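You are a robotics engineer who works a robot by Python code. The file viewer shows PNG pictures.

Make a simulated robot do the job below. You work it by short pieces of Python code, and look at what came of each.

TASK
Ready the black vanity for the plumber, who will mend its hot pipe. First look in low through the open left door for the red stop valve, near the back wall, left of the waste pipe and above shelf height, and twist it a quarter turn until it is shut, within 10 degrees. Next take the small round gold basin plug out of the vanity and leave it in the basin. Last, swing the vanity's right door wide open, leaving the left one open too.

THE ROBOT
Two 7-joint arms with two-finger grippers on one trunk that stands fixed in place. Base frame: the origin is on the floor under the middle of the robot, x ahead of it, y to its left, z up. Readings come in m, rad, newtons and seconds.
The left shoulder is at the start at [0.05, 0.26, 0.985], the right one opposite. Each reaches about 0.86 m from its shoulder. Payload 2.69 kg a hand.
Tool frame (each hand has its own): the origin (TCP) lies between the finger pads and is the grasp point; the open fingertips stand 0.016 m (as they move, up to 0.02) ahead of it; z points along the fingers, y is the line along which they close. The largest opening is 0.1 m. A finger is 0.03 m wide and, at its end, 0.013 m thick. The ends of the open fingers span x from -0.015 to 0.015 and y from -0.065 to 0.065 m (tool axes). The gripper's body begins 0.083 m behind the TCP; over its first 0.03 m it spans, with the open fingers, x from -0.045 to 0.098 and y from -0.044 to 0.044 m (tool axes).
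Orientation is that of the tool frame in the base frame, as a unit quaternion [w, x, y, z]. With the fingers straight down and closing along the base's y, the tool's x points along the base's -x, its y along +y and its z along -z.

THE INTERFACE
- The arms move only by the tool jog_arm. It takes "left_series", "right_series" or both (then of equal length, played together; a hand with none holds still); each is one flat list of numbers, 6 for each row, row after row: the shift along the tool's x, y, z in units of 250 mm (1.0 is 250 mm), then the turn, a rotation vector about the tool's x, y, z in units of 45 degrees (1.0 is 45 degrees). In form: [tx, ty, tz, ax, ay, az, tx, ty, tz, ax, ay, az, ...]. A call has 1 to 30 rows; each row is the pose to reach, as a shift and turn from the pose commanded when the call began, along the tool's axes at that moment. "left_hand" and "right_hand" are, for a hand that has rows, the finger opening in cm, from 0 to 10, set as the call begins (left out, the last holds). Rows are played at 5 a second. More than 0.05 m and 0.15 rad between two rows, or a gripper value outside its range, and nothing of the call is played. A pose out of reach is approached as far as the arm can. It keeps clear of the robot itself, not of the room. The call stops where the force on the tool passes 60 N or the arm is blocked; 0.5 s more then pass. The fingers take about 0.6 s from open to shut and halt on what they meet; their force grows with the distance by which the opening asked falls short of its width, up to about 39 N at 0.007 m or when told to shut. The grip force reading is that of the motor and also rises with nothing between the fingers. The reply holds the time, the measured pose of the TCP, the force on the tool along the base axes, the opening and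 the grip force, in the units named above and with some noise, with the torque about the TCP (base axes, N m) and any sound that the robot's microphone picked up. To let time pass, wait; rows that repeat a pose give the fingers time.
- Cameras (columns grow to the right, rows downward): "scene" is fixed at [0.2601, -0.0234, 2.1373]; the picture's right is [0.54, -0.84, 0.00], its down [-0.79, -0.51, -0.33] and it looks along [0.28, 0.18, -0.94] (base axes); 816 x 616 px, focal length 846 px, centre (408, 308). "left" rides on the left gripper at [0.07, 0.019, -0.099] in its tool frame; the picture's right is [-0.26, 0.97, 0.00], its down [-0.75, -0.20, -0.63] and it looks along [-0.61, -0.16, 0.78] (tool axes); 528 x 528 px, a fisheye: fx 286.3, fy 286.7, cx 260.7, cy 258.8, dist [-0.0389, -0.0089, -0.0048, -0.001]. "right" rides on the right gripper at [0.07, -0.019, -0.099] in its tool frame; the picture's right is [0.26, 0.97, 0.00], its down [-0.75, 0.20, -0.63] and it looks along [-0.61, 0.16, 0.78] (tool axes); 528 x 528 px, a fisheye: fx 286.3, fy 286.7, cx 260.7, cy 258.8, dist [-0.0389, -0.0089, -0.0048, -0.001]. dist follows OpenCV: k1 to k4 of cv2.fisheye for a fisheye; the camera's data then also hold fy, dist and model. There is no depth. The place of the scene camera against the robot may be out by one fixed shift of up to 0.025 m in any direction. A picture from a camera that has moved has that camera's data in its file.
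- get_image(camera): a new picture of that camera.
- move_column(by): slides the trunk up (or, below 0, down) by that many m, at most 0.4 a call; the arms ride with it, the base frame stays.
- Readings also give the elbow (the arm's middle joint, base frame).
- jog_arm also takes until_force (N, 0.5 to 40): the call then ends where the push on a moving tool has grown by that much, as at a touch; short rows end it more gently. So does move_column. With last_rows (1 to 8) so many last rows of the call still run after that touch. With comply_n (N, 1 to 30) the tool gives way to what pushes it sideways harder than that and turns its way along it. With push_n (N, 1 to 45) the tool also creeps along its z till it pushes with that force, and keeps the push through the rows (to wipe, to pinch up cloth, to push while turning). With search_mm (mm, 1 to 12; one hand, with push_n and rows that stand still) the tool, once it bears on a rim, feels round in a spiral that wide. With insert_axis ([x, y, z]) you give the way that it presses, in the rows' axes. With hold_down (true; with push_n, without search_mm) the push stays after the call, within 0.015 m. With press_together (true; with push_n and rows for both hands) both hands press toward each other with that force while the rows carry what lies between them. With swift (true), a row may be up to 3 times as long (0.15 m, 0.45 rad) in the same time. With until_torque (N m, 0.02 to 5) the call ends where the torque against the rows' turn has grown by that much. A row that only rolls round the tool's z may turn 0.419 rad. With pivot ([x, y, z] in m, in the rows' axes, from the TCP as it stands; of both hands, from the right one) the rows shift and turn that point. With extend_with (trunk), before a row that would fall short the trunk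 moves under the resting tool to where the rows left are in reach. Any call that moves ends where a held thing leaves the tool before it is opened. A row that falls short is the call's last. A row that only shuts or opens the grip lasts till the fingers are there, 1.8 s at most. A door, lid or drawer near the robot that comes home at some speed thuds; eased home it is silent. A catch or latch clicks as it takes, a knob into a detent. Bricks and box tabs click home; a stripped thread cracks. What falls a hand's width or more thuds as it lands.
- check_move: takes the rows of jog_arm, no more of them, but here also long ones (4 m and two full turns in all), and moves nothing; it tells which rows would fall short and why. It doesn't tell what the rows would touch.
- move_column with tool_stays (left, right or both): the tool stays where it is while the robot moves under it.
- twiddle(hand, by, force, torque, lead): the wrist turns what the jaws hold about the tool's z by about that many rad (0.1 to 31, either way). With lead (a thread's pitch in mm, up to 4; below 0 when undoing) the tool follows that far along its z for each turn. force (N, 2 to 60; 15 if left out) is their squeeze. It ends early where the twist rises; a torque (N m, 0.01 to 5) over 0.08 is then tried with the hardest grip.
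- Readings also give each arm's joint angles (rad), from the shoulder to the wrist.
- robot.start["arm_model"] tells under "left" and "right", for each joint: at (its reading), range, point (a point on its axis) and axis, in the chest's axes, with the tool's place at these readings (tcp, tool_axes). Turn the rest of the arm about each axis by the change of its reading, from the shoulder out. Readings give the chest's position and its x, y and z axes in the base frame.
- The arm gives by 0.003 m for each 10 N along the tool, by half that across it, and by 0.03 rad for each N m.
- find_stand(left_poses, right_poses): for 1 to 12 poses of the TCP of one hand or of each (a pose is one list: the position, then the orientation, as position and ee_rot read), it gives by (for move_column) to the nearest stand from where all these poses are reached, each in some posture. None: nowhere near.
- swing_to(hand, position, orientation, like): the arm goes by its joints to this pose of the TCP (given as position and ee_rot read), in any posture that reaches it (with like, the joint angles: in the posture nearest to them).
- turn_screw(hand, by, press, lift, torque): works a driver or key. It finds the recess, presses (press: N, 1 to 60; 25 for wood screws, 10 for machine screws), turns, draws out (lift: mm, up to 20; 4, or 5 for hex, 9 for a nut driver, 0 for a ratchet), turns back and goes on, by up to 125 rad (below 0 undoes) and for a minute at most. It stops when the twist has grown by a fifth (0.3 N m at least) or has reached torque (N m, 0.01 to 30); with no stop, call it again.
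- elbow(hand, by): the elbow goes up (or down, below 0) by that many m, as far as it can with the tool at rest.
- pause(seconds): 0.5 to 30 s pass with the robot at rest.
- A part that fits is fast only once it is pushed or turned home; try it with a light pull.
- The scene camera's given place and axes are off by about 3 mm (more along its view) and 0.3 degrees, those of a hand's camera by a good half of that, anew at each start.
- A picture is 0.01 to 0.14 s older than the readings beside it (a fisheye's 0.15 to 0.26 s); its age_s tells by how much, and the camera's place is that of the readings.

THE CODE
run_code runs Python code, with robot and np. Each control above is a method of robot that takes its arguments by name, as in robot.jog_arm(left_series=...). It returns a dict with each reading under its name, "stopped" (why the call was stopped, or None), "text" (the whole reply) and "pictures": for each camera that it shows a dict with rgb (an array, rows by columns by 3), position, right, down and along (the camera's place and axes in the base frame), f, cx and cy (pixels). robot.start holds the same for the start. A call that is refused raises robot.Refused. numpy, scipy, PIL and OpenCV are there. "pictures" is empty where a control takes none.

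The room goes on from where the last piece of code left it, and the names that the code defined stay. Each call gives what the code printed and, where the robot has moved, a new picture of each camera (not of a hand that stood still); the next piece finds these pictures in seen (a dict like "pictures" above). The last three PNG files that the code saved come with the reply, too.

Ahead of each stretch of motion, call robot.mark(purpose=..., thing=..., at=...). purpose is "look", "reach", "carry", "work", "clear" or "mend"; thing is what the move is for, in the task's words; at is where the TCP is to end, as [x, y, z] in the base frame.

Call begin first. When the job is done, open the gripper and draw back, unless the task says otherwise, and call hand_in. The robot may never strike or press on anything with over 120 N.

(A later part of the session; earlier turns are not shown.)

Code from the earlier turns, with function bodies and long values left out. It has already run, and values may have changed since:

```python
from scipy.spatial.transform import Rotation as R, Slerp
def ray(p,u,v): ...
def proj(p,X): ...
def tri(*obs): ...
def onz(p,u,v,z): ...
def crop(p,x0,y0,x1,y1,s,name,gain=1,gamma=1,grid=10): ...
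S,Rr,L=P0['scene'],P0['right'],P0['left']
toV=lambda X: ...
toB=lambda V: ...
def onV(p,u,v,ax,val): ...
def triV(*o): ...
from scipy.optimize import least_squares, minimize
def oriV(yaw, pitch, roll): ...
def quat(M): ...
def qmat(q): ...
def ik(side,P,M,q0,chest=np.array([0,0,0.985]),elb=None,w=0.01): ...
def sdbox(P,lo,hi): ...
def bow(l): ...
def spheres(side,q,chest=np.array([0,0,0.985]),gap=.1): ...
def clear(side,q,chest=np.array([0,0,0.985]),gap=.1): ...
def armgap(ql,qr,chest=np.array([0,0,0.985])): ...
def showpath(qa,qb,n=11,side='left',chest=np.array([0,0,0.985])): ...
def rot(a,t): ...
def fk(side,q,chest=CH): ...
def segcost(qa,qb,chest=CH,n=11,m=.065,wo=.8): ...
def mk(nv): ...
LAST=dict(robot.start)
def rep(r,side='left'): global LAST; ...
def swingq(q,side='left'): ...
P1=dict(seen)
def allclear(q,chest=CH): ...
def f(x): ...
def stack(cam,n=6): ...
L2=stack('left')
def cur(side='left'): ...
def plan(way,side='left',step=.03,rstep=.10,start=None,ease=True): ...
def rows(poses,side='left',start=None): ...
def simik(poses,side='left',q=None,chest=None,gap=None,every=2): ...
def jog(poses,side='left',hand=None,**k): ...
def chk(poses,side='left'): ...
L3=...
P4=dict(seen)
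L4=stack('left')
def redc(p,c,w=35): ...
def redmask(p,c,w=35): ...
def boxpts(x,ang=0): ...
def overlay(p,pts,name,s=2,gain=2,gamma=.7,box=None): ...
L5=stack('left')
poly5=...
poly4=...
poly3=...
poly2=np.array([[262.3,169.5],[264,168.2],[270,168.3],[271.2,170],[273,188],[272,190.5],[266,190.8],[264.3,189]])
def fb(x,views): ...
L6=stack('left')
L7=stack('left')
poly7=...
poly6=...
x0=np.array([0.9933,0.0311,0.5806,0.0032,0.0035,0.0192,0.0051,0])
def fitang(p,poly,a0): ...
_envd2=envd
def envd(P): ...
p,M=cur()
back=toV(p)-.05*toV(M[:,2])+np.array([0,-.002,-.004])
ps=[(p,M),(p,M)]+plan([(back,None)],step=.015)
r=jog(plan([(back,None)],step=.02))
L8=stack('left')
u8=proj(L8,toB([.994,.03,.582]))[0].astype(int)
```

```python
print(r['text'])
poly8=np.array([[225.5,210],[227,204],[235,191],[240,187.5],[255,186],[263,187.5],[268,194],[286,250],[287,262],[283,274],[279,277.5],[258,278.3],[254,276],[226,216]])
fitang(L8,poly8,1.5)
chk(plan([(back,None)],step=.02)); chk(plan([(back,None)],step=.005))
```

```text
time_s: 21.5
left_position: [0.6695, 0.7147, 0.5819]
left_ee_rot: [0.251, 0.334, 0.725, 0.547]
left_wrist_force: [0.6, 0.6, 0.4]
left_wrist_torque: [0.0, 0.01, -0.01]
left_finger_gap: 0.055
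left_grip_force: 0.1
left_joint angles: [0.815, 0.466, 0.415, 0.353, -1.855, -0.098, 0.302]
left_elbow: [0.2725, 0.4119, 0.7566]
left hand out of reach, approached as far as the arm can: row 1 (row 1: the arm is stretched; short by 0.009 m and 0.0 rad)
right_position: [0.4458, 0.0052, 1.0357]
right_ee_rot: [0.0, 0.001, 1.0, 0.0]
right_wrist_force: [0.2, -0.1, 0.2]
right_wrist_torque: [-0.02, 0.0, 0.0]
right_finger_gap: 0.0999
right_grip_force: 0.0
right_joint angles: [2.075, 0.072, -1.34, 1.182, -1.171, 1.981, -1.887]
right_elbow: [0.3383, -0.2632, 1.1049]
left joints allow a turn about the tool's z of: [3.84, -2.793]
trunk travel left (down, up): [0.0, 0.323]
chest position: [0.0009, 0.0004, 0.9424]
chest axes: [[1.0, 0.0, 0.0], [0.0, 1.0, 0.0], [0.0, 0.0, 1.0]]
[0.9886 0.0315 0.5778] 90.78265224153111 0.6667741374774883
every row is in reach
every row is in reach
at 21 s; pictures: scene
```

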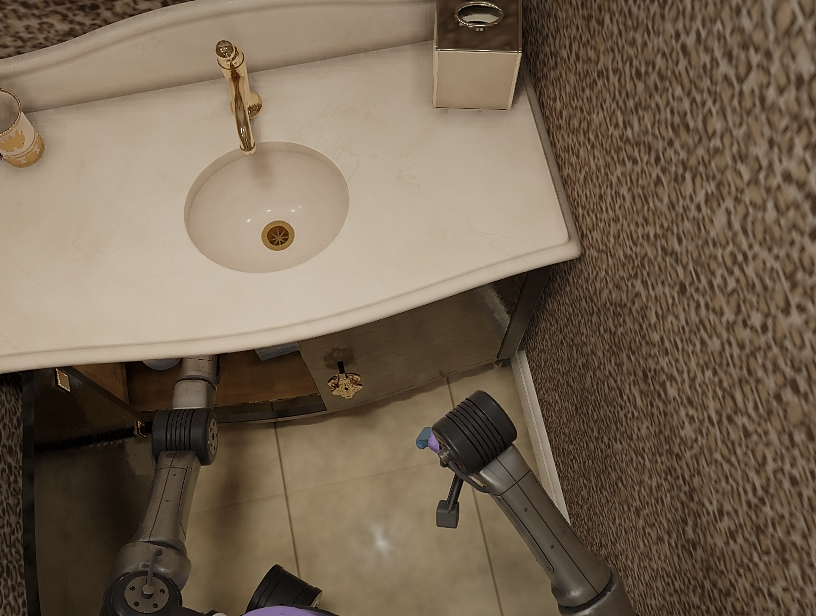

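```python
qc=np.array(LAST['left_joint angles']); CHc=np.array(LAST['chest position'])
print(toV(fk('left',qc,CHc)[0]))
def hclear(q,gap=.055):
    p,M,_,_=fk('left',q,CHc)
    F=np.array([[x,s*y,z] for x in(-.015,0,.015) for s in(-1,1) for y in(gap/2,gap/2+.013) for z in(.02,.01,0,-.02)])
    return round(float(sdbox(toV(p+F@M.T),[.984,.007,.572],[1.002,.056,.590]).min()),3)
qb,e1,e2=ik('left',toB([.92,.05,.59]),oriV(-3,18,275),np.array([.45,.35,.35,1.0,-1.2,-.3,-.3]),CHc,elb=toB([.4,.12,.6]));print(qb,e1)
print([hclear(qc+(qb-qc)*t) for t in np.linspace(0,1,11)])
G=np.array([.808,.235,.45])
for yaw,pit in ((10,68),(30,70)):
    Mg=oriV(yaw,pit,0); pre=G-.07*toV(Mg[:,2])
    qp,e1,e2=ik('left',toB(pre),Mg,np.array([.3,.4,.5,1.0,-.4,-1.0,-2.4]),CHc,elb=toB([.38,.17,.62]));print(qp,e1,e2)
    print([hclear(qc+(qp-qc)*t) for t in np.linspace(0,.5,11)])
    showpath(qc,qp,9,chest=CHc); showpath(qb,qp,7,chest=CHc)
```

```text
[0.9796 0.0352 0.5839]
[ 0.4761  0.316   0.5215  1.0032 -0.3651 -0.3355 -1.2613] 6.775174682372696e-06
[0.015, 0.013, 0.011, 0.01, 0.011, 0.015, 0.021, 0.025, 0.028, 0.034, 0.042]
[ 0.2288  0.4632  0.7435  1.2759  0.1138 -1.3805 -2.992 ] 5.199171350115183e-06 1.9391396375947033e-05
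[0.015, 0.012, 0.019, 0.039, 0.056, 0.075, 0.09, 0.105, 0.121, 0.136, 0.15]
0.00 tcp [0.98 0.04 0.58] z [ 0.96 -0.07 -0.28] elb [0.49 0.1  0.76] off 0.0 (0.053, 'wrist', 'basin') 0.374
0.12 tcp [0.98 0.09 0.59] z [ 0.97  0.12 -0.23] elb [0.48 0.11 0.74] off 0.04 (0.063, 'wrist', 'basin') 0.379
0.25 tcp [0.96 0.15 0.59] z [ 0.92  0.3  -0.25] elb [0.47 0.12 0.73] off 0.08 (0.067, 'finger', 'sponges') 0.384
0.38 tcp [0.94 0.2  0.58] z [ 0.84  0.43 -0.33] elb [0.46 0.14 0.71] off 0.09 (0.062, 'finger', 'sponges') 0.388
0.50 tcp [0.91 0.23 0.56] z [ 0.73  0.5  -0.46] elb [0.44 0.15 0.7 ] off 0.1 (0.053, 'finger', 'sponges') 0.391
0.62 tcp [0.88 0.25 0.54] z [ 0.63  0.49 -0.61] elb [0.43 0.16 0.69] off 0.09 (0.042, 'finger', 'lside') 0.395
0.75 tcp [0.85 0.26 0.52] z [ 0.53  0.4  -0.75] elb [0.42 0.18 0.68] off 0.07 (0.031, 'finger', 'lside') 0.399
0.88 tcp [0.81 0.25 0.51] z [ 0.45  0.25 -0.86] elb [0.4  0.19 0.67] off 0.04 (0.031, 'finger', 'lside') 0.403
1.00 tcp [0.78 0.23 0.51] z [ 0.37  0.07 -0.93] elb [0.39 0.21 0.66] off 0.0 (0.03, 'elbow', 'ldoor') 0.406
0.00 tcp [0.92 0.05 0.59] z [ 0.95 -0.05 -0.31] elb [0.41 0.12 0.67] off 0.0 (0.061, 'finger', 'sponges') 0.388
0.17 tcp [0.91 0.09 0.57] z [ 0.9   0.03 -0.44] elb [0.41 0.13 0.67] off 0.02 (0.043, 'finger', 'sponges') 0.392
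0.33 tcp [0.89 0.13 0.55] z [ 0.82  0.08 -0.57] elb [0.4  0.15 0.67] off 0.03 (0.032, 'finger', 'sponges') 0.395
0.50 tcp [0.87 0.17 0.53] z [ 0.72  0.11 -0.68] elb [0.4  0.16 0.67] off 0.03 (0.034, 'finger', 'sponges') 0.398
0.67 tcp [0.84 0.19 0.52] z [ 0.61  0.12 -0.78] elb [0.4  0.18 0.66] off 0.03 (0.05, 'finger', 'sponges') 0.401
0.83 tcp [0.81 0.21 0.52] z [ 0.49  0.1  -0.86] elb [0.39 0.19 0.66] off 0.02 (0.044, 'elbow', 'ldoor') 0.404
1.00 tcp [0.78 0.23 0.51] z [ 0.37  0.07 -0.93] elb [0.39 0.21 0.66] off 0.0 (0.03, 'elbow', 'ldoor') 0.406
[ 0.3659  0.4232  0.7535  1.1964 -0.1211 -1.4351 -2.6758] 6.040952271724635e-06 1.3491930317078187e-05
[0.015, 0.01, 0.012, 0.034, 0.054, 0.069, 0.085, 0.098, 0.111, 0.124, 0.136]
0.00 tcp [0.98 0.04 0.58] z [ 0.96 -0.07 -0.28] elb [0.49 0.1  0.76] off 0.0 (0.053, 'wrist', 'basin') 0.374
0.12 tcp [0.98 0.09 0.6 ] z [ 0.97  0.12 -0.22] elb [0.48 0.11 0.74] off 0.04 (0.057, 'wrist', 'basin') 0.378
0.25 tcp [0.97 0.14 0.6 ] z [ 0.92  0.3  -0.24] elb [0.47 0.12 0.73] off 0.08 (0.063, 'wrist', 'basin') 0.381
0.38 tcp [0.95 0.19 0.59] z [ 0.84  0.45 -0.32] elb [0.46 0.12 0.72] off 0.09 (0.071, 'wrist', 'basin') 0.385
0.50 tcp [0.92 0.22 0.57] z [ 0.73  0.53 -0.44] elb [0.45 0.13 0.71] off 0.1 (0.063, 'finger', 'sponges') 0.387
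0.62 tcp [0.89 0.24 0.55] z [ 0.61  0.54 -0.59] elb [0.44 0.14 0.7 ] off 0.08 (0.056, 'finger', 'sponges') 0.39
0.75 tcp [0.85 0.25 0.53] z [ 0.49  0.47 -0.73] elb [0.43 0.15 0.69] off 0.06 (0.052, 'finger', 'lside') 0.393
0.88 tcp [0.82 0.24 0.52] z [ 0.39  0.34 -0.86] elb [0.42 0.16 0.68] off 0.03 (0.045, 'finger', 'sponges') 0.396
1.00 tcp [0.79 0.22 0.52] z [ 0.3   0.17 -0.94] elb [0.41 0.17 0.67] off 0.0 (0.047, 'wrist', 'rail') 0.398
0.00 tcp [0.92 0.05 0.59] z [ 0.95 -0.05 -0.31] elb [0.41 0.12 0.67] off 0.0 (0.061, 'finger', 'sponges') 0.388
0.17 tcp [0.91 0.09 0.57] z [ 0.89  0.04 -0.45] elb [0.41 0.13 0.67] off 0.02 (0.045, 'finger', 'sponges') 0.39
0.33 tcp [0.9  0.13 0.55] z [ 0.81  0.11 -0.58] elb [0.41 0.13 0.67] off 0.03 (0.035, 'finger', 'sponges') 0.392
0.50 tcp [0.87 0.16 0.54] z [ 0.7   0.16 -0.69] elb [0.41 0.14 0.67] off 0.03 (0.036, 'finger', 'sponges') 0.393
0.67 tcp [0.85 0.18 0.52] z [ 0.58  0.19 -0.79] elb [0.41 0.15 0.67] off 0.03 (0.052, 'finger', 'sponges') 0.395
0.83 tcp [0.82 0.21 0.52] z [ 0.44  0.19 -0.88] elb [0.41 0.16 0.67] off 0.02 (0.048, 'finger', 'sponges') 0.397
1.00 tcp [0.79 0.22 0.52] z [ 0.3   0.17 -0.94] elb [0.41 0.17 0.67] off 0.0 (0.047, 'wrist', 'rail') 0.398
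at 21 s; pictures: none, as the robot has not moved
```

```python
best=None
for l in (.03,.05,.07):
  for z in (.57,.585,.6):
    for ro in (270,280):
      for pit in (15,22):
        q,e1,e2=ik('left',toB([.91,l,z]),oriV(0,pit,ro),qb,CHc,elb=toB([.4,.12,.6]))
        h=[hclear(qc+(q-qc)*t) for t in np.linspace(.05,1,15)]
        if best is None or min(h)>best[0]: best=(min(h),l,z,ro,pit,q)
print(best); qb=best[-1]
print(min(clear('left',qc+(qb-qc)*t,CHc,.055) for t in np.linspace(0,1,15)))
robot.mark(purpose='clear',thing='red stop valve',at=fk('left',qb,CHc)[0].tolist())
r=swingq(qb)
L9=stack('left')
u9=proj(L9,toB([.994,.03,.582]))[0].astype(int);print(u9)
crop(L9,u9[0]-60,u9[1]-60,u9[0]+60,u9[1]+60,8,'a.png',gain=2.5,gamma=.8,grid=10)
```

```text
(0.016, 0.03, 0.57, 270, 15, array([ 0.4684,  0.3039,  0.4149,  0.9312, -0.9164, -0.3166, -0.5437]))
(0.053, 'wrist', 'basin')
t 23.3 stop None | tcp [0.9099 0.0316 0.5698] z [ 0.967  0.002 -0.255] x [-0.001  1.     0.003] 
  elb [0.408 0.118 0.675] q [ 0.468  0.321  0.38   0.92  -0.942 -0.328 -0.485] F [-0.1  0.6 -0.1] T [ 0.01 -0.02  0.01] gap 0.055 0.0 chest 0.9428 (0.065, 'body', 'pipe')
[311 164]
at 23 s; pictures: scene, left, a.png
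```

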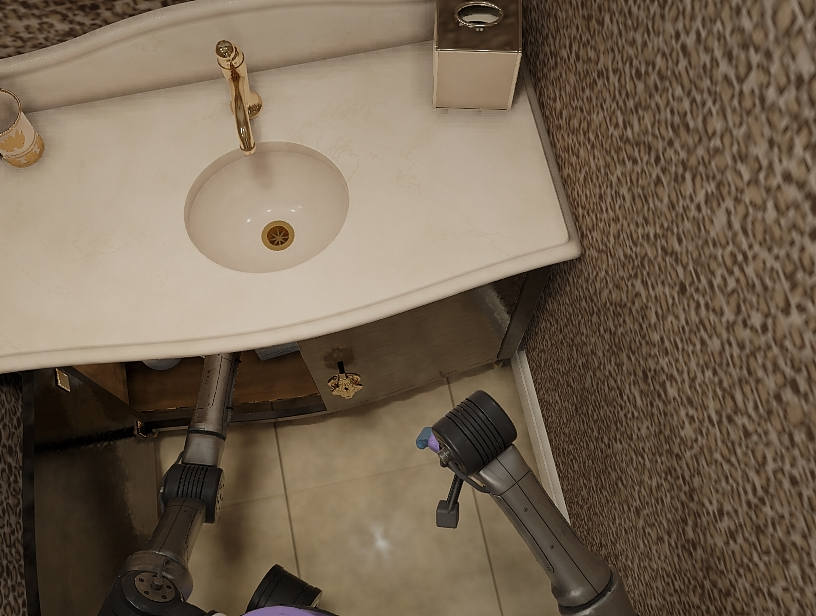

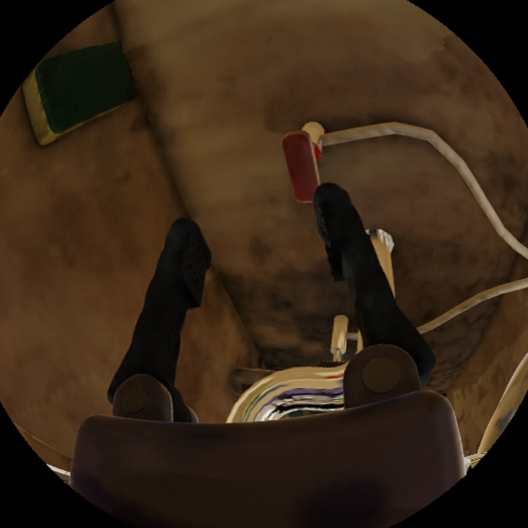

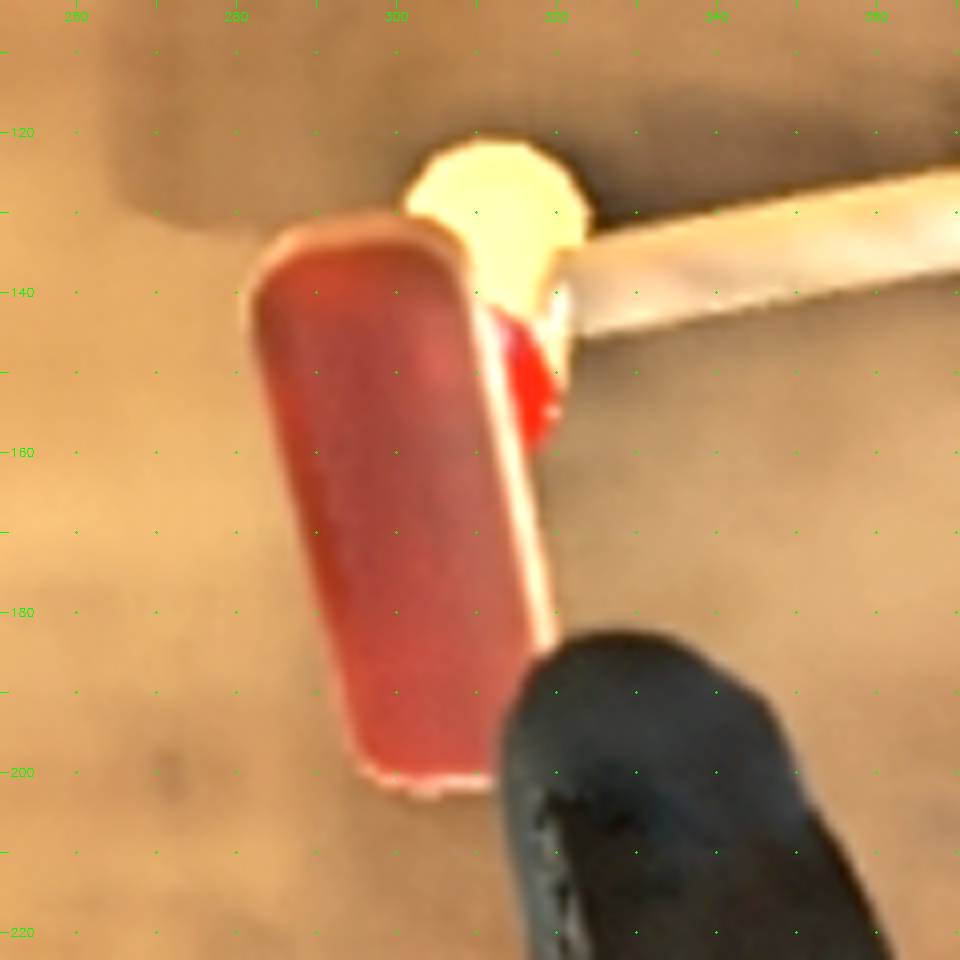

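```python
poly9=np.array([[281,143],[282,138],[287,132.5],[297,130],[304,131],[308.5,135],[320,183],[321,194],[319,200],[312,202],[304,203],[297,201.5],[294,197]])
fitang(L9,poly9,1.5)
CT=np.stack([L['right'],L['down'],L['along']],1); CT=qmat(robot.start['left_ee_rot']).T@CT
def corr(p,dt,dr=np.zeros(3)):
    C=np.stack([p['right'],p['down'],p['along']],1); M=C@CT.T; C2=M@R.from_rotvec(dr).as_matrix()@CT
    o=dict(p); o['position']=p['position']+M@dt; o['right'],o['down'],o['along']=C2.T; return o
def fc(y):
    x=y[:8].copy(); x2=x.copy(); x2[7]=y[8]; dt=y[9:12]; dr=y[12:15]
    return np.r_[fb(x,[(corr(p,dt,dr),m) for p,m in[(L2,poly2),(L3,poly3),(L4,poly4),(L5,poly5),(L6,poly6)]]),fb(x2,[(corr(p,dt,dr),m) for p,m in[(L8,poly8),(L9,poly9)]]),dt/.002*3,dr/.003*3]
s=least_squares(fc,np.r_[x0,1.57,np.zeros(6)]);print(s.x,np.degrees(s.x[7:9]),np.std(s.fun)); DT,DR=s.x[9:12],s.x[12:15]
crop(L,370,95,520,280,6,'a.png'); crop(P4['right'],400,270,528,380,8,'b.png'); crop(P1['scene'],170,125,365,285,6,'c.png',gain=1.2)
```

```text
[0.9895 0.0307 0.5765] 88.76243527114708 0.3642536489630366
[ 0.9901  0.0331  0.5786  0.0044  0.0035  0.0187  0.005  -0.0027  1.5533
  0.0022  0.0013  0.0004 -0.001  -0.0013 -0.0016] [-0.1563 88.9968] 0.8680162095812147
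at 23 s; pictures: a.png, b.png, c.png
```

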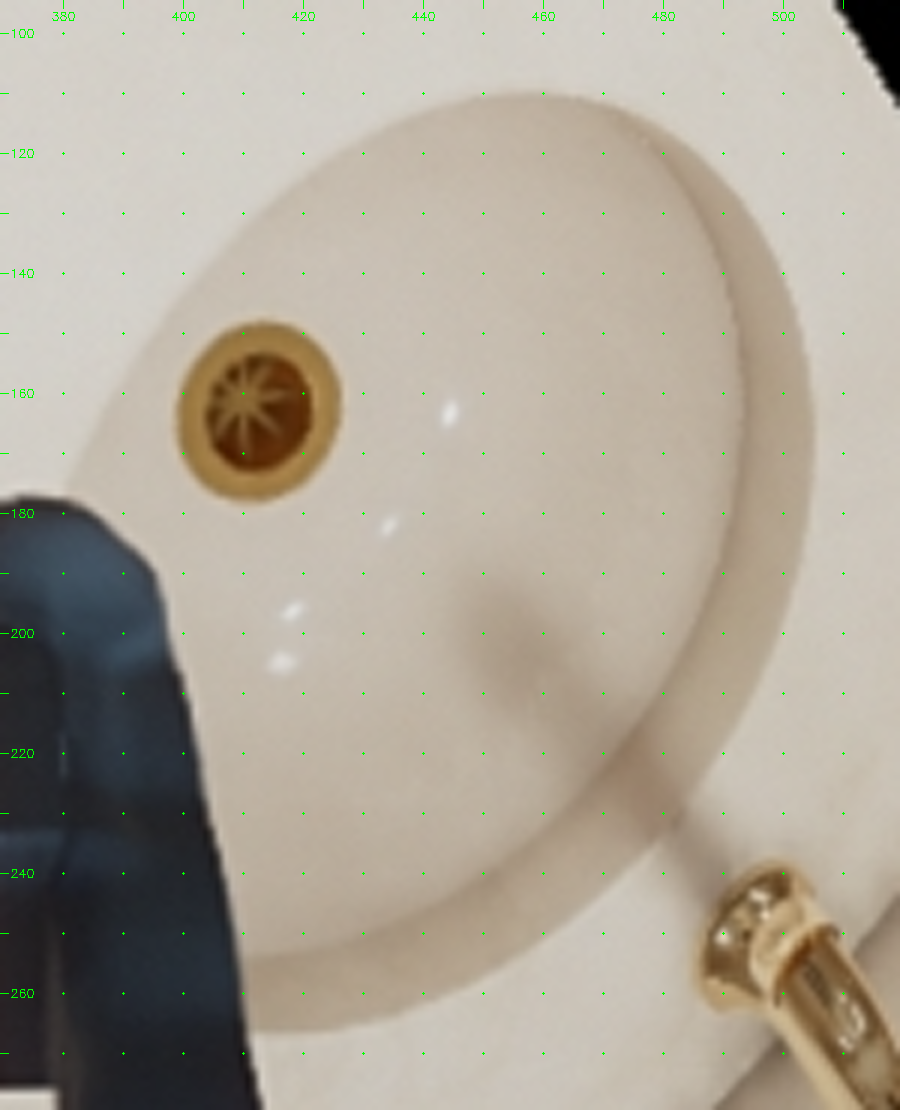

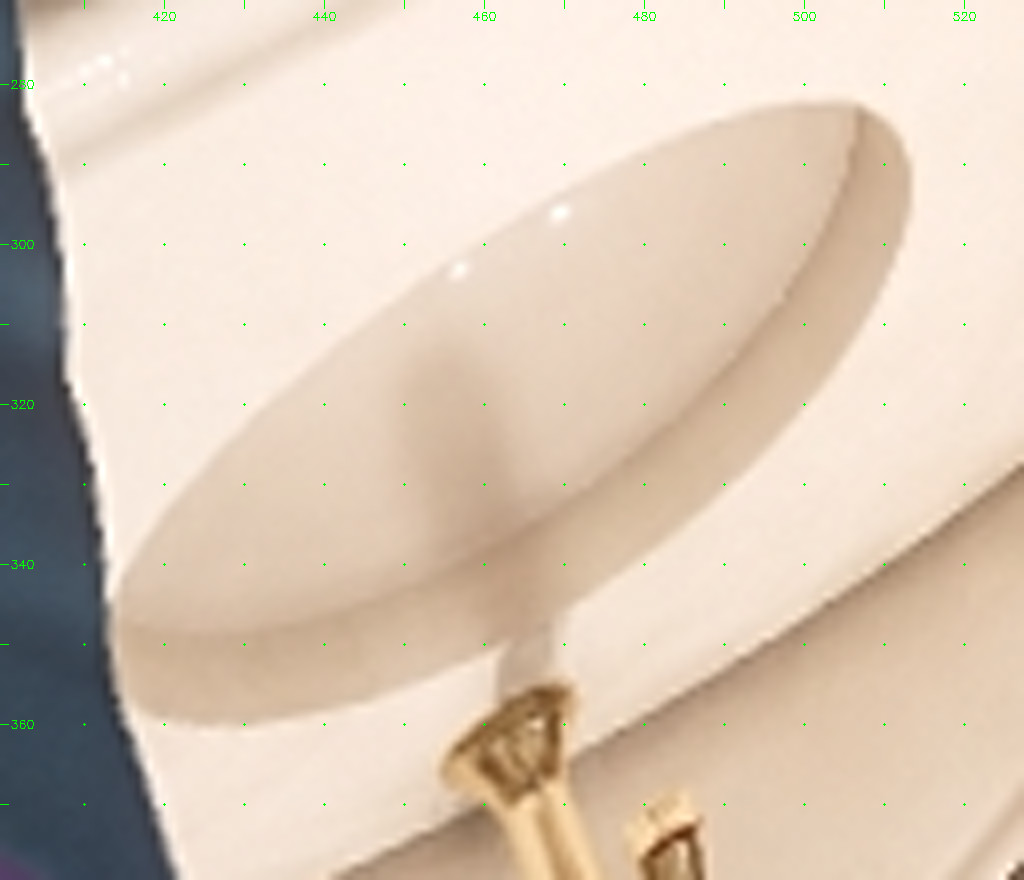

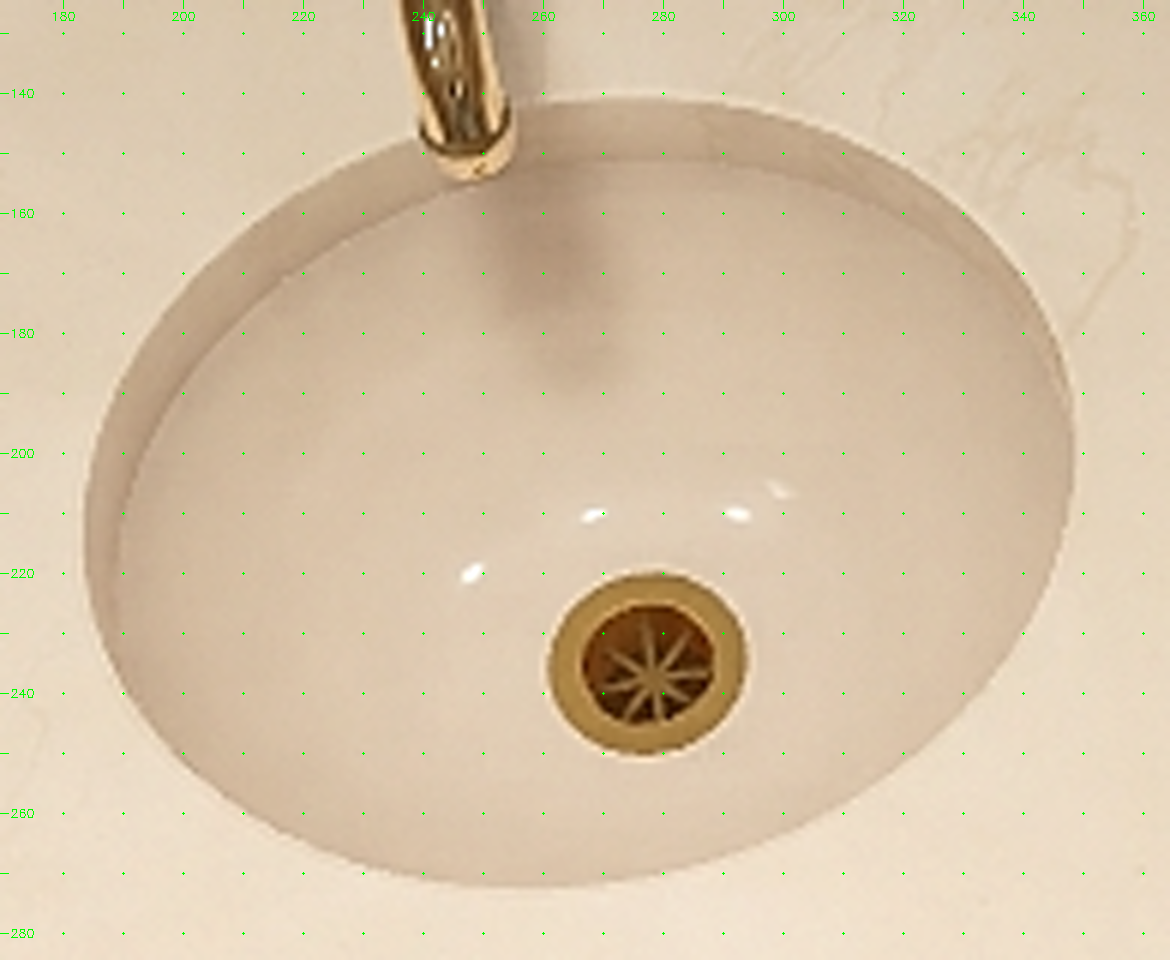

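```python
rimL=[(381,175),(400,143),(425,120),(457,110),(480,116),(498,136),(505,168),(498,205),(480,237),(450,259),(418,266.5)]
rimR=[(413.5,350),(420,334),(440,313),(470,293),(503,282),(513.5,292),(500,320),(480,339),(450,355),(427,360)]
rimS=[(183.5,212),(190,186),(210,162),(275,140.5),(310,147),(340,170),(348.5,200),(335,236),(300,263),(257,272.3),(220,265),(192,243)]
def fr(x):
    o=[]
    for p,pts,sh in((L,rimL,0),(P4['right'],rimR,0),(P1['scene'],rimS,1)):
        for u_,v_ in pts:
            a=onV(p,u_,v_,2,x[2])[:2]+sh*x[5:7]; o.append((np.hypot((a[0]-x[0])/x[3],(a[1]-x[1])/x[4])-1)*.13)
    return o
s=least_squares(fr,[.83,-.1,.86,.12,.14,0,0]);print(s.x,np.std(s.fun))
print('drain',onV(L,412.5,163,0,s.x[0]),triV((P1['scene'],277.5,235),(L,412.5,163)))
print('spout',triV((P4['right'],462.5,360),(L,495,250),(P1['scene'],248,147)))
_envd3=envd
def envd(P):
    D=_envd3(P)
    if TOP:
        e=np.hypot((P[:,0]-.83)/.12,(P[:,1]+.10)/.138); h=(1-e)*.125
        D['counter']=np.where(e<1,np.hypot(h,np.maximum(0,P[:,2]-.865)),D['counter']); del D['basin'],D['pipe']
    return D
TOP=True
for H in (.943,1.05,1.15,1.22):
    ch=np.array([0,0,H])
    for pit,yaw in((65,-15),(65,10),(72,10)):
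        for nm,eb in(('down',[.42,.06,.7]),('out',[.52,.25,.95])):
            q,e1,e2=ik('left',toB([.83,-.1,.76]),oriV(yaw,pit,0),np.array([.8,.3,0,1.,0,-1.4,-2.6]),ch,elb=toB(eb))
            print(H,pit,yaw,nm,q.round(2),round(e1,3),round(e2,3),toV(fk('left',q,ch)[2][3]).round(2),clear('left',q,ch,.03))
TOP=False
```

```text
[ 0.8174 -0.0992  0.8675  0.1199  0.1352 -0.0084 -0.0021] 0.003158539606053244
drain [ 0.8174 -0.1044  0.7398] (array([ 0.8434, -0.0992,  0.7037]), [0.004, 0.004])
spout (array([ 0.9244, -0.1   ,  0.9056]), [0.0137, 0.0138, 0.0151])
0.943 65 -15 down [ 1.    0.35  0.16  1.11 -0.02 -1.71 -2.99] 0.0 0.0 [0.49 0.04 0.79] (-0.039, 'fore', 'counter')
0.943 65 -15 out [ 1.6   0.92 -1.62  1.1   1.3  -1.23 -2.38] 0.0 0.0 [0.55 0.17 0.95] (0.022, 'body', 'counter')
0.943 65 10 down [ 1.06  0.3   0.12  1.01 -0.22 -1.73 -2.57] 0.0 0.0 [0.49 0.02 0.81] (-0.032, 'fore', 'counter')
0.943 65 10 out [ 1.6   0.81 -1.61  1.01  1.19 -1.39 -1.95] 0.0 0.0 [0.55 0.14 0.95] (0.022, 'body', 'counter')
0.943 72 10 down [ 1.14  0.32  0.12  0.86 -0.16 -1.77 -2.57] 0.0 0.0 [0.5  0.02 0.83] (-0.032, 'fore', 'counter')
0.943 72 10 out [ 1.6   0.76 -1.59  0.86  1.31 -1.43 -2.07] 0.0 0.0 [0.55 0.12 0.95] (0.023, 'elbow', 'counter')
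1.05 65 -15 down [ 0.84  0.3   0.22  1.04 -0.04 -1.49 -2.99] 0.0 0.0 [0.47 0.05 0.85] (-0.005, 'fore', 'counter')
1.05 65 -15 out [ 1.14  0.84 -1.1   1.04  0.98 -1.2  -2.43] 0.0 0.0 [0.54 0.16 0.96] (0.022, 'body', 'counter')
1.05 65 10 down [ 0.91  0.27  0.16  0.94 -0.23 -1.52 -2.52] 0.0 0.0 [0.47 0.03 0.87] (-0.0, 'fore', 'counter')
1.05 65 10 out [ 1.2   0.74 -1.16  0.94  0.87 -1.34 -1.99] 0.0 0.0 [0.54 0.13 0.96] (0.022, 'body', 'counter')
1.05 72 10 down [ 1.    0.29  0.17  0.79 -0.16 -1.56 -2.54] 0.0 0.0 [0.48 0.03 0.9 ] (0.01, 'fore', 'counter')
1.05 72 10 out [ 1.24  0.7  -1.15  0.79  0.98 -1.37 -2.11] 0.0 0.0 [0.54 0.11 0.97] (0.033, 'cam', 'faucet')
1.15 65 -15 down [ 0.78  0.27  0.27  0.84 -0.07 -1.23 -2.99] 0.0 0.0 [0.45 0.05 0.94] (0.022, 'body', 'counter')
1.15 65 -15 out [ 0.91  0.68 -0.81  0.84  0.76 -1.07 -2.54] 0.0 0.0 [0.51 0.13 1.  ] (0.022, 'body', 'counter')
1.15 65 10 down [ 0.86  0.25  0.18  0.71 -0.24 -1.26 -2.45] 0.0 0.0 [0.46 0.03 0.96] (0.022, 'body', 'counter')
1.15 65 10 out [ 0.99  0.58 -0.89  0.71  0.63 -1.18 -2.07] 0.0 0.0 [0.51 0.1  1.01] (0.022, 'body', 'counter')
1.15 72 10 down [ 0.97  0.29  0.17  0.53 -0.17 -1.27 -2.49] 0.0 0.0 [0.48 0.03 0.99] (0.033, 'cam', 'faucet')
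1.15 72 10 out [ 1.07  0.53 -0.89  0.53  0.76 -1.2  -2.22] 0.0 0.0 [0.51 0.07 1.02] (0.033, 'cam', 'faucet')
1.22 65 -15 down [ 0.82  0.28  0.26  0.55 -0.08 -0.97 -2.97] 0.0 0.0 [0.46 0.05 1.02] (0.022, 'body', 'counter')
1.22 65 -15 out [ 0.88  0.53 -0.72  0.55  0.69 -0.89 -2.66] 0.0 0.0 [0.49 0.09 1.05] (0.022, 'body', 'counter')
1.22 65 10 down [ 0.97  0.27  0.15  0.29 -0.29 -0.95 -2.35] 0.0 0.0 [0.48 0.02 1.06] (0.022, 'body', 'counter')
1.22 65 10 out [ 1.02  0.39 -0.81  0.28  0.56 -0.93 -2.19] 0.0 0.0 [0.49 0.04 1.07] (0.022, 'body', 'counter')
1.22 72 10 down [ 1.07  0.31 -0.04  0.13 -0.03 -0.96 -2.41] 0.009 0.016 [0.49 0.02 1.09] (0.031, 'cam', 'faucet')
1.22 72 10 out [ 1.07  0.32 -0.13  0.13  0.06 -0.96 -2.4 ] 0.009 0.016 [0.49 0.02 1.09] (0.031, 'cam', 'faucet')
at 23 s; pictures: none, as the robot has not moved
```

```python
print('spout',onV(P4['right'],462.5,360,1,-.1),onV(L,495,250,1,-.1),onV(P1['scene'],248,150,1,-.1))
qc=np.array(LAST['left_joint angles']); CHc=np.array(LAST['chest position'])
Mg=oriV(28,70,0); pre=G-.075*toV(Mg[:,2])
qp,e1,e2=ik('left',toB(pre),Mg,qp,CHc,elb=toB([.38,.16,.62]));print(qp)
c=min(clear('left',qc+(qp-qc)*t,CHc,.055) for t in np.linspace(0,1,30));print(c)
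if c[0]>.025:
    robot.mark(purpose='reach',thing='gold basin plug',at=toB(G).tolist())
    r=swingq(qp)
    L10=stack('left')
    uu=proj(L10,toB([.808,.235,.44]))[0].astype(int);print(uu)
    crop(L10,uu[0]-70,uu[1]-70,uu[0]+70,uu[1]+70,7,'a.png',gain=1.3,gamma=.8,grid=10)
```

```text
spout [ 0.9681 -0.1     0.8814] [ 0.9883 -0.1     0.8816] [ 0.8208 -0.1     1.054 ]
[ 0.3779  0.4002  0.7919  1.2228 -0.1435 -1.444  -2.7444]
(0.042, 'wrist', 'rail')
t 26.4 stop None | tcp [0.7852 0.2232 0.5196] z [ 0.299  0.163 -0.94 ] x [0.831 0.44  0.34 ] 
  elb [0.406 0.174 0.668] q [ 0.353  0.431  0.742  1.218 -0.096 -1.45  -2.7  ] F [ 0.2 -0.4  0.5] T [-0.04 -0.   -0.02] gap 0.055 0.1 chest 0.9422 (0.042, 'wrist', 'rail')
[261 175]
at 26 s; pictures: scene, left, a.png
```

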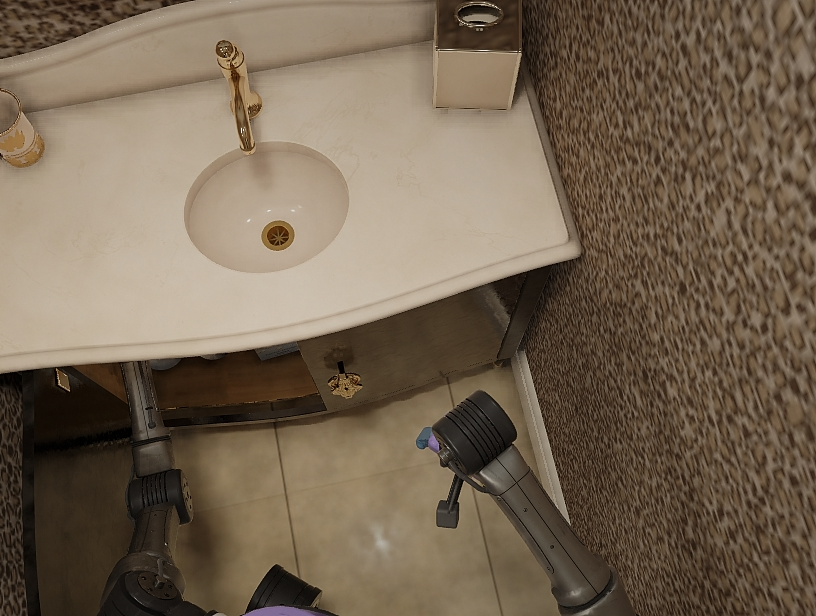

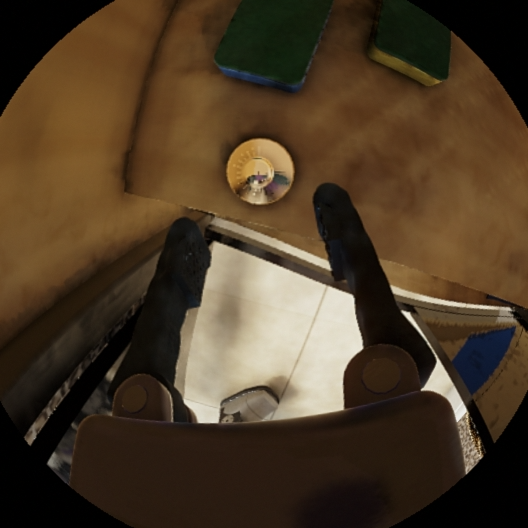

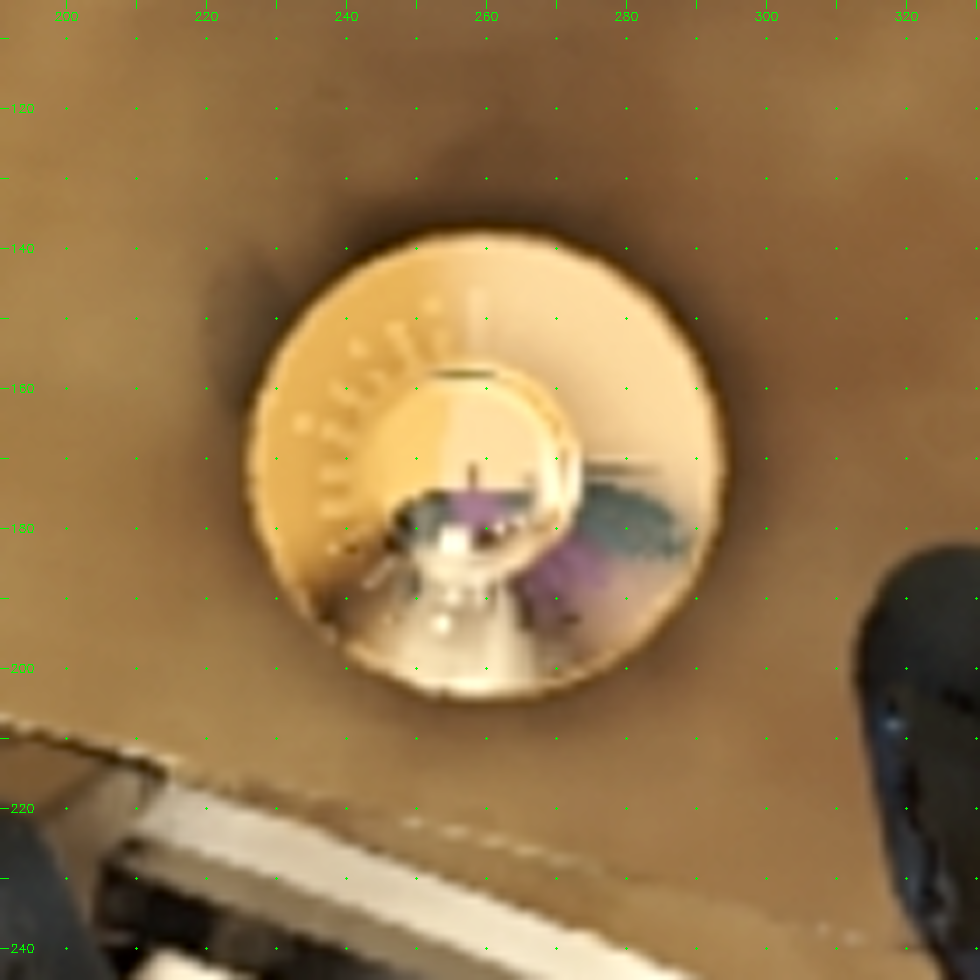

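```python
for dt,dr in((np.zeros(3),np.zeros(3)),(DT,DR)):
    a,b=corr(L10,dt,dr),corr(L2,dt,dr)
    disc,e=triV((a,260,171),(b,389,84.7));kn,e2=triV((a,258,171.5),(b,391.3,95))
    print('disc',disc,e,'knob',kn,e2)
    print('disc dia',np.linalg.norm(onV(a,226,171,2,disc[2])-onV(a,294,171,2,disc[2])),'knob dia',np.linalg.norm(onV(a,242.5,171.5,2,kn[2])-onV(a,273.5,171.5,2,kn[2])))
    print('knob top',onV(b,392,100,0,kn[0]),'knob bottom',onV(b,391,90,0,kn[0]),'base front',onV(b,388.5,76.5,0,disc[0]-.013))
    print('shelf corner',triV((a,125,191),(b,445,84)))
crop(P4['right'],430,340,520,440,10,'a.png'); crop(P1['scene'],190,25,300,165,7,'b.png',gain=1.2); crop(L,460,220,528,350,8,'c.png')
```

```text
disc [0.8118 0.2352 0.4317] [0.0029, 0.0029] knob [0.8122 0.2349 0.4516] [0.0026, 0.0026]
disc dia 0.048818784451551606 knob dia 0.02004366671206443
knob top [0.8122 0.2308 0.4614] knob bottom [0.8122 0.2336 0.442 ] base front [0.7988 0.2255 0.4209]
shelf corner (array([0.7724, 0.3461, 0.4221]), [0.0028, 0.0028])
disc [0.8131 0.2363 0.429 ] [0.0012, 0.0012] knob [0.8135 0.2361 0.4489] [0.001, 0.001]
disc dia 0.04952538885744341 knob dia 0.020360005029444787
knob top [0.8135 0.234  0.4586] knob bottom [0.8135 0.2368 0.4392] base front [0.8001 0.2287 0.4179]
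shelf corner (array([0.7732, 0.3486, 0.4187]), [0.0018, 0.0018])
at 26 s; pictures: a.png, b.png, c.png
```

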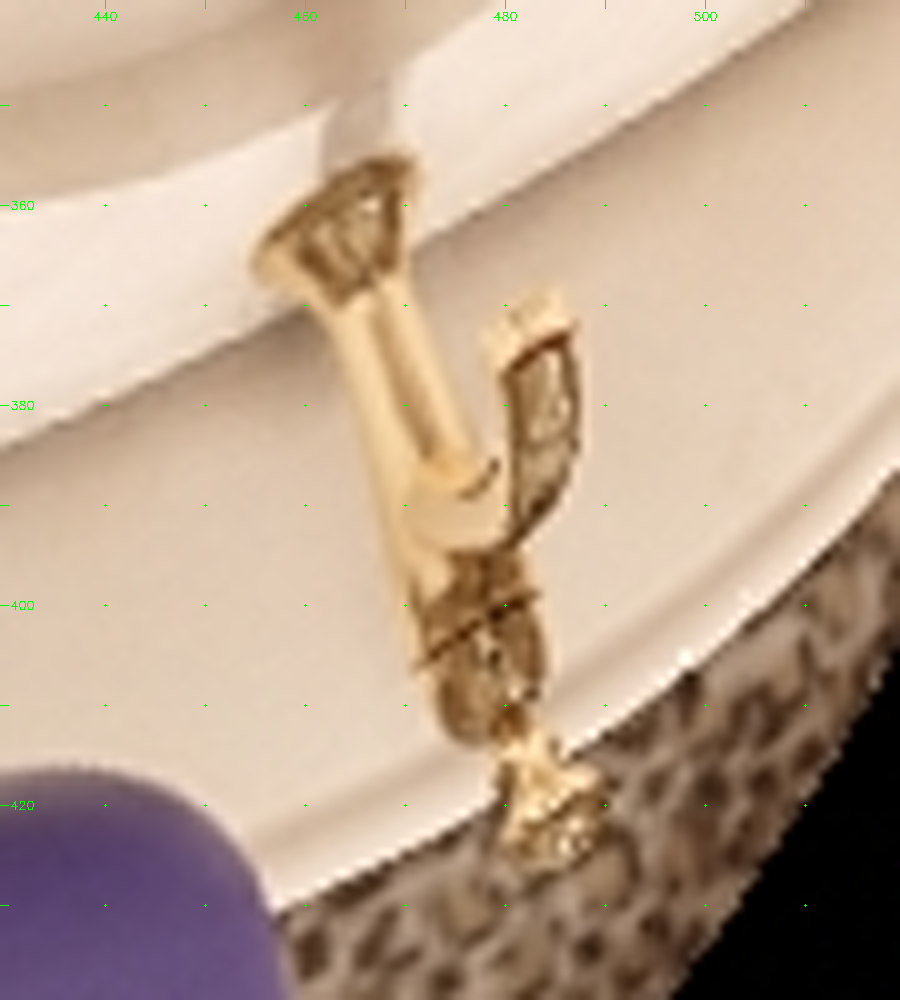

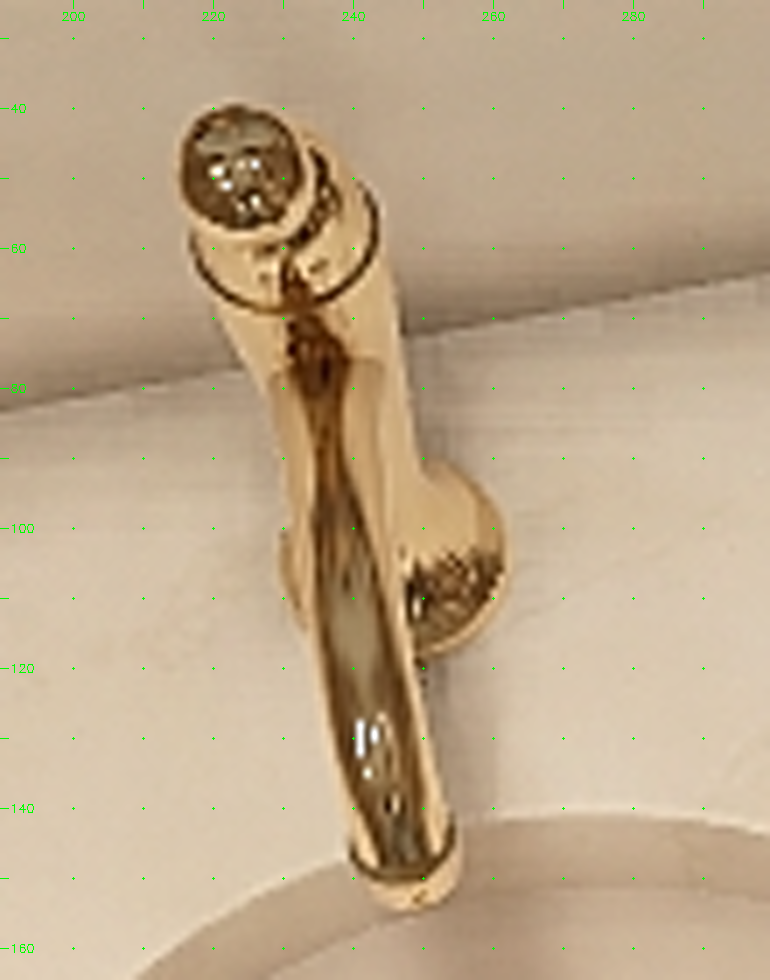

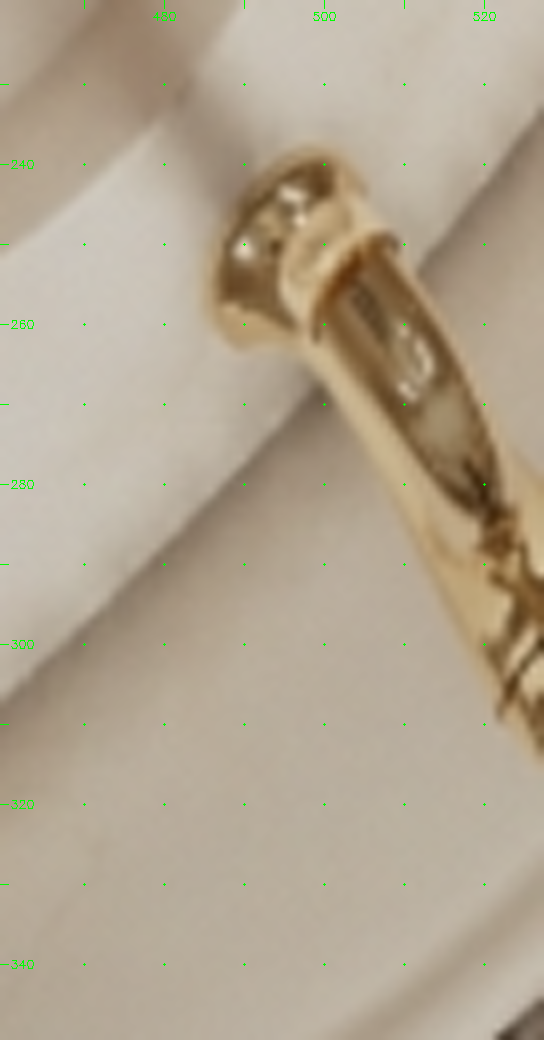

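```python
print('spout',triV((P4['right'],483,372),(L,501,252),(P1['scene'],248,149)),'top',triV((P4['right'],485,421),(P1['scene'],224,49)))
KN=np.array([.8133,.2355,.4498]); T=KN-.010*toV(Mg[:,2])
ps=plan([(T,Mg)],step=.015); simik(ps,every=3,gap=.04); chk(ps)
robot.mark(purpose='reach',thing='gold basin plug',at=toB(T).tolist())
r=jog(ps,hand=4.0,until_force=4)
L11=stack('left',2)
if not r['stopped'] and np.linalg.norm(toV(r['left_position'])-T)<.004:
    r=robot.jog_arm(left_series=[0]*6,left_hand=1.3); rep(r)
L12=stack('left',3)
crop(L11,170,150,350,330,5,'a.png',gain=1.6,gamma=.8,grid=10)
crop(L12,170,150,350,330,5,'b.png',gain=1.6,gamma=.8,grid=10)
```

```text
spout (array([ 0.8712, -0.0935,  0.9679]), [0.0055, 0.0067, 0.0029]) top (array([ 0.988 , -0.089 ,  1.0688]), [0.0021, 0.0021])
0 [0.788 0.224 0.513] elb [0.408 0.175 0.672] [ 0.35  0.43  0.74  1.19 -0.09 -1.43 -2.7 ] err 0.0 (0.049, 'wrist', 'rail')
3 [0.8   0.229 0.484] elb [0.418 0.176 0.679] [ 0.38  0.46  0.74  1.04 -0.09 -1.31 -2.7 ] err 0.0 (0.04, 'finger', 'shelf')
6 [0.81  0.234 0.459] elb [0.431 0.177 0.689] [ 0.42  0.5   0.73  0.88 -0.1  -1.2  -2.69] err 0.0 (0.015, 'finger', 'shelf')
every row is in reach
t 29.6 stop None | tcp [0.8095 0.2321 0.4602] z [ 0.304  0.157 -0.94 ] x [0.827 0.446 0.342] 
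  elb [0.429 0.174 0.686] q [ 0.417  0.499  0.712  0.883 -0.08  -1.201 -2.681] F [-0.4 -1.1  0. ] T [-0.    0.01  0.  ] gap 0.0406 0.1 chest 0.9422 (0.016, 'finger', 'shelf')
t 30.1 stop None | tcp [0.8096 0.2323 0.4605] z [ 0.304  0.157 -0.94 ] x [0.827 0.446 0.342] 
  elb [0.429 0.174 0.686] q [ 0.417  0.499  0.712  0.885 -0.08  -1.201 -2.681] F [0.1 0.4 0. ] T [-0.01 -0.    0.02] gap 0.0207 23.5 chest 0.9422 (0.017, 'finger', 'shelf')
at 30 s; pictures: scene, left, a.png, b.png
```

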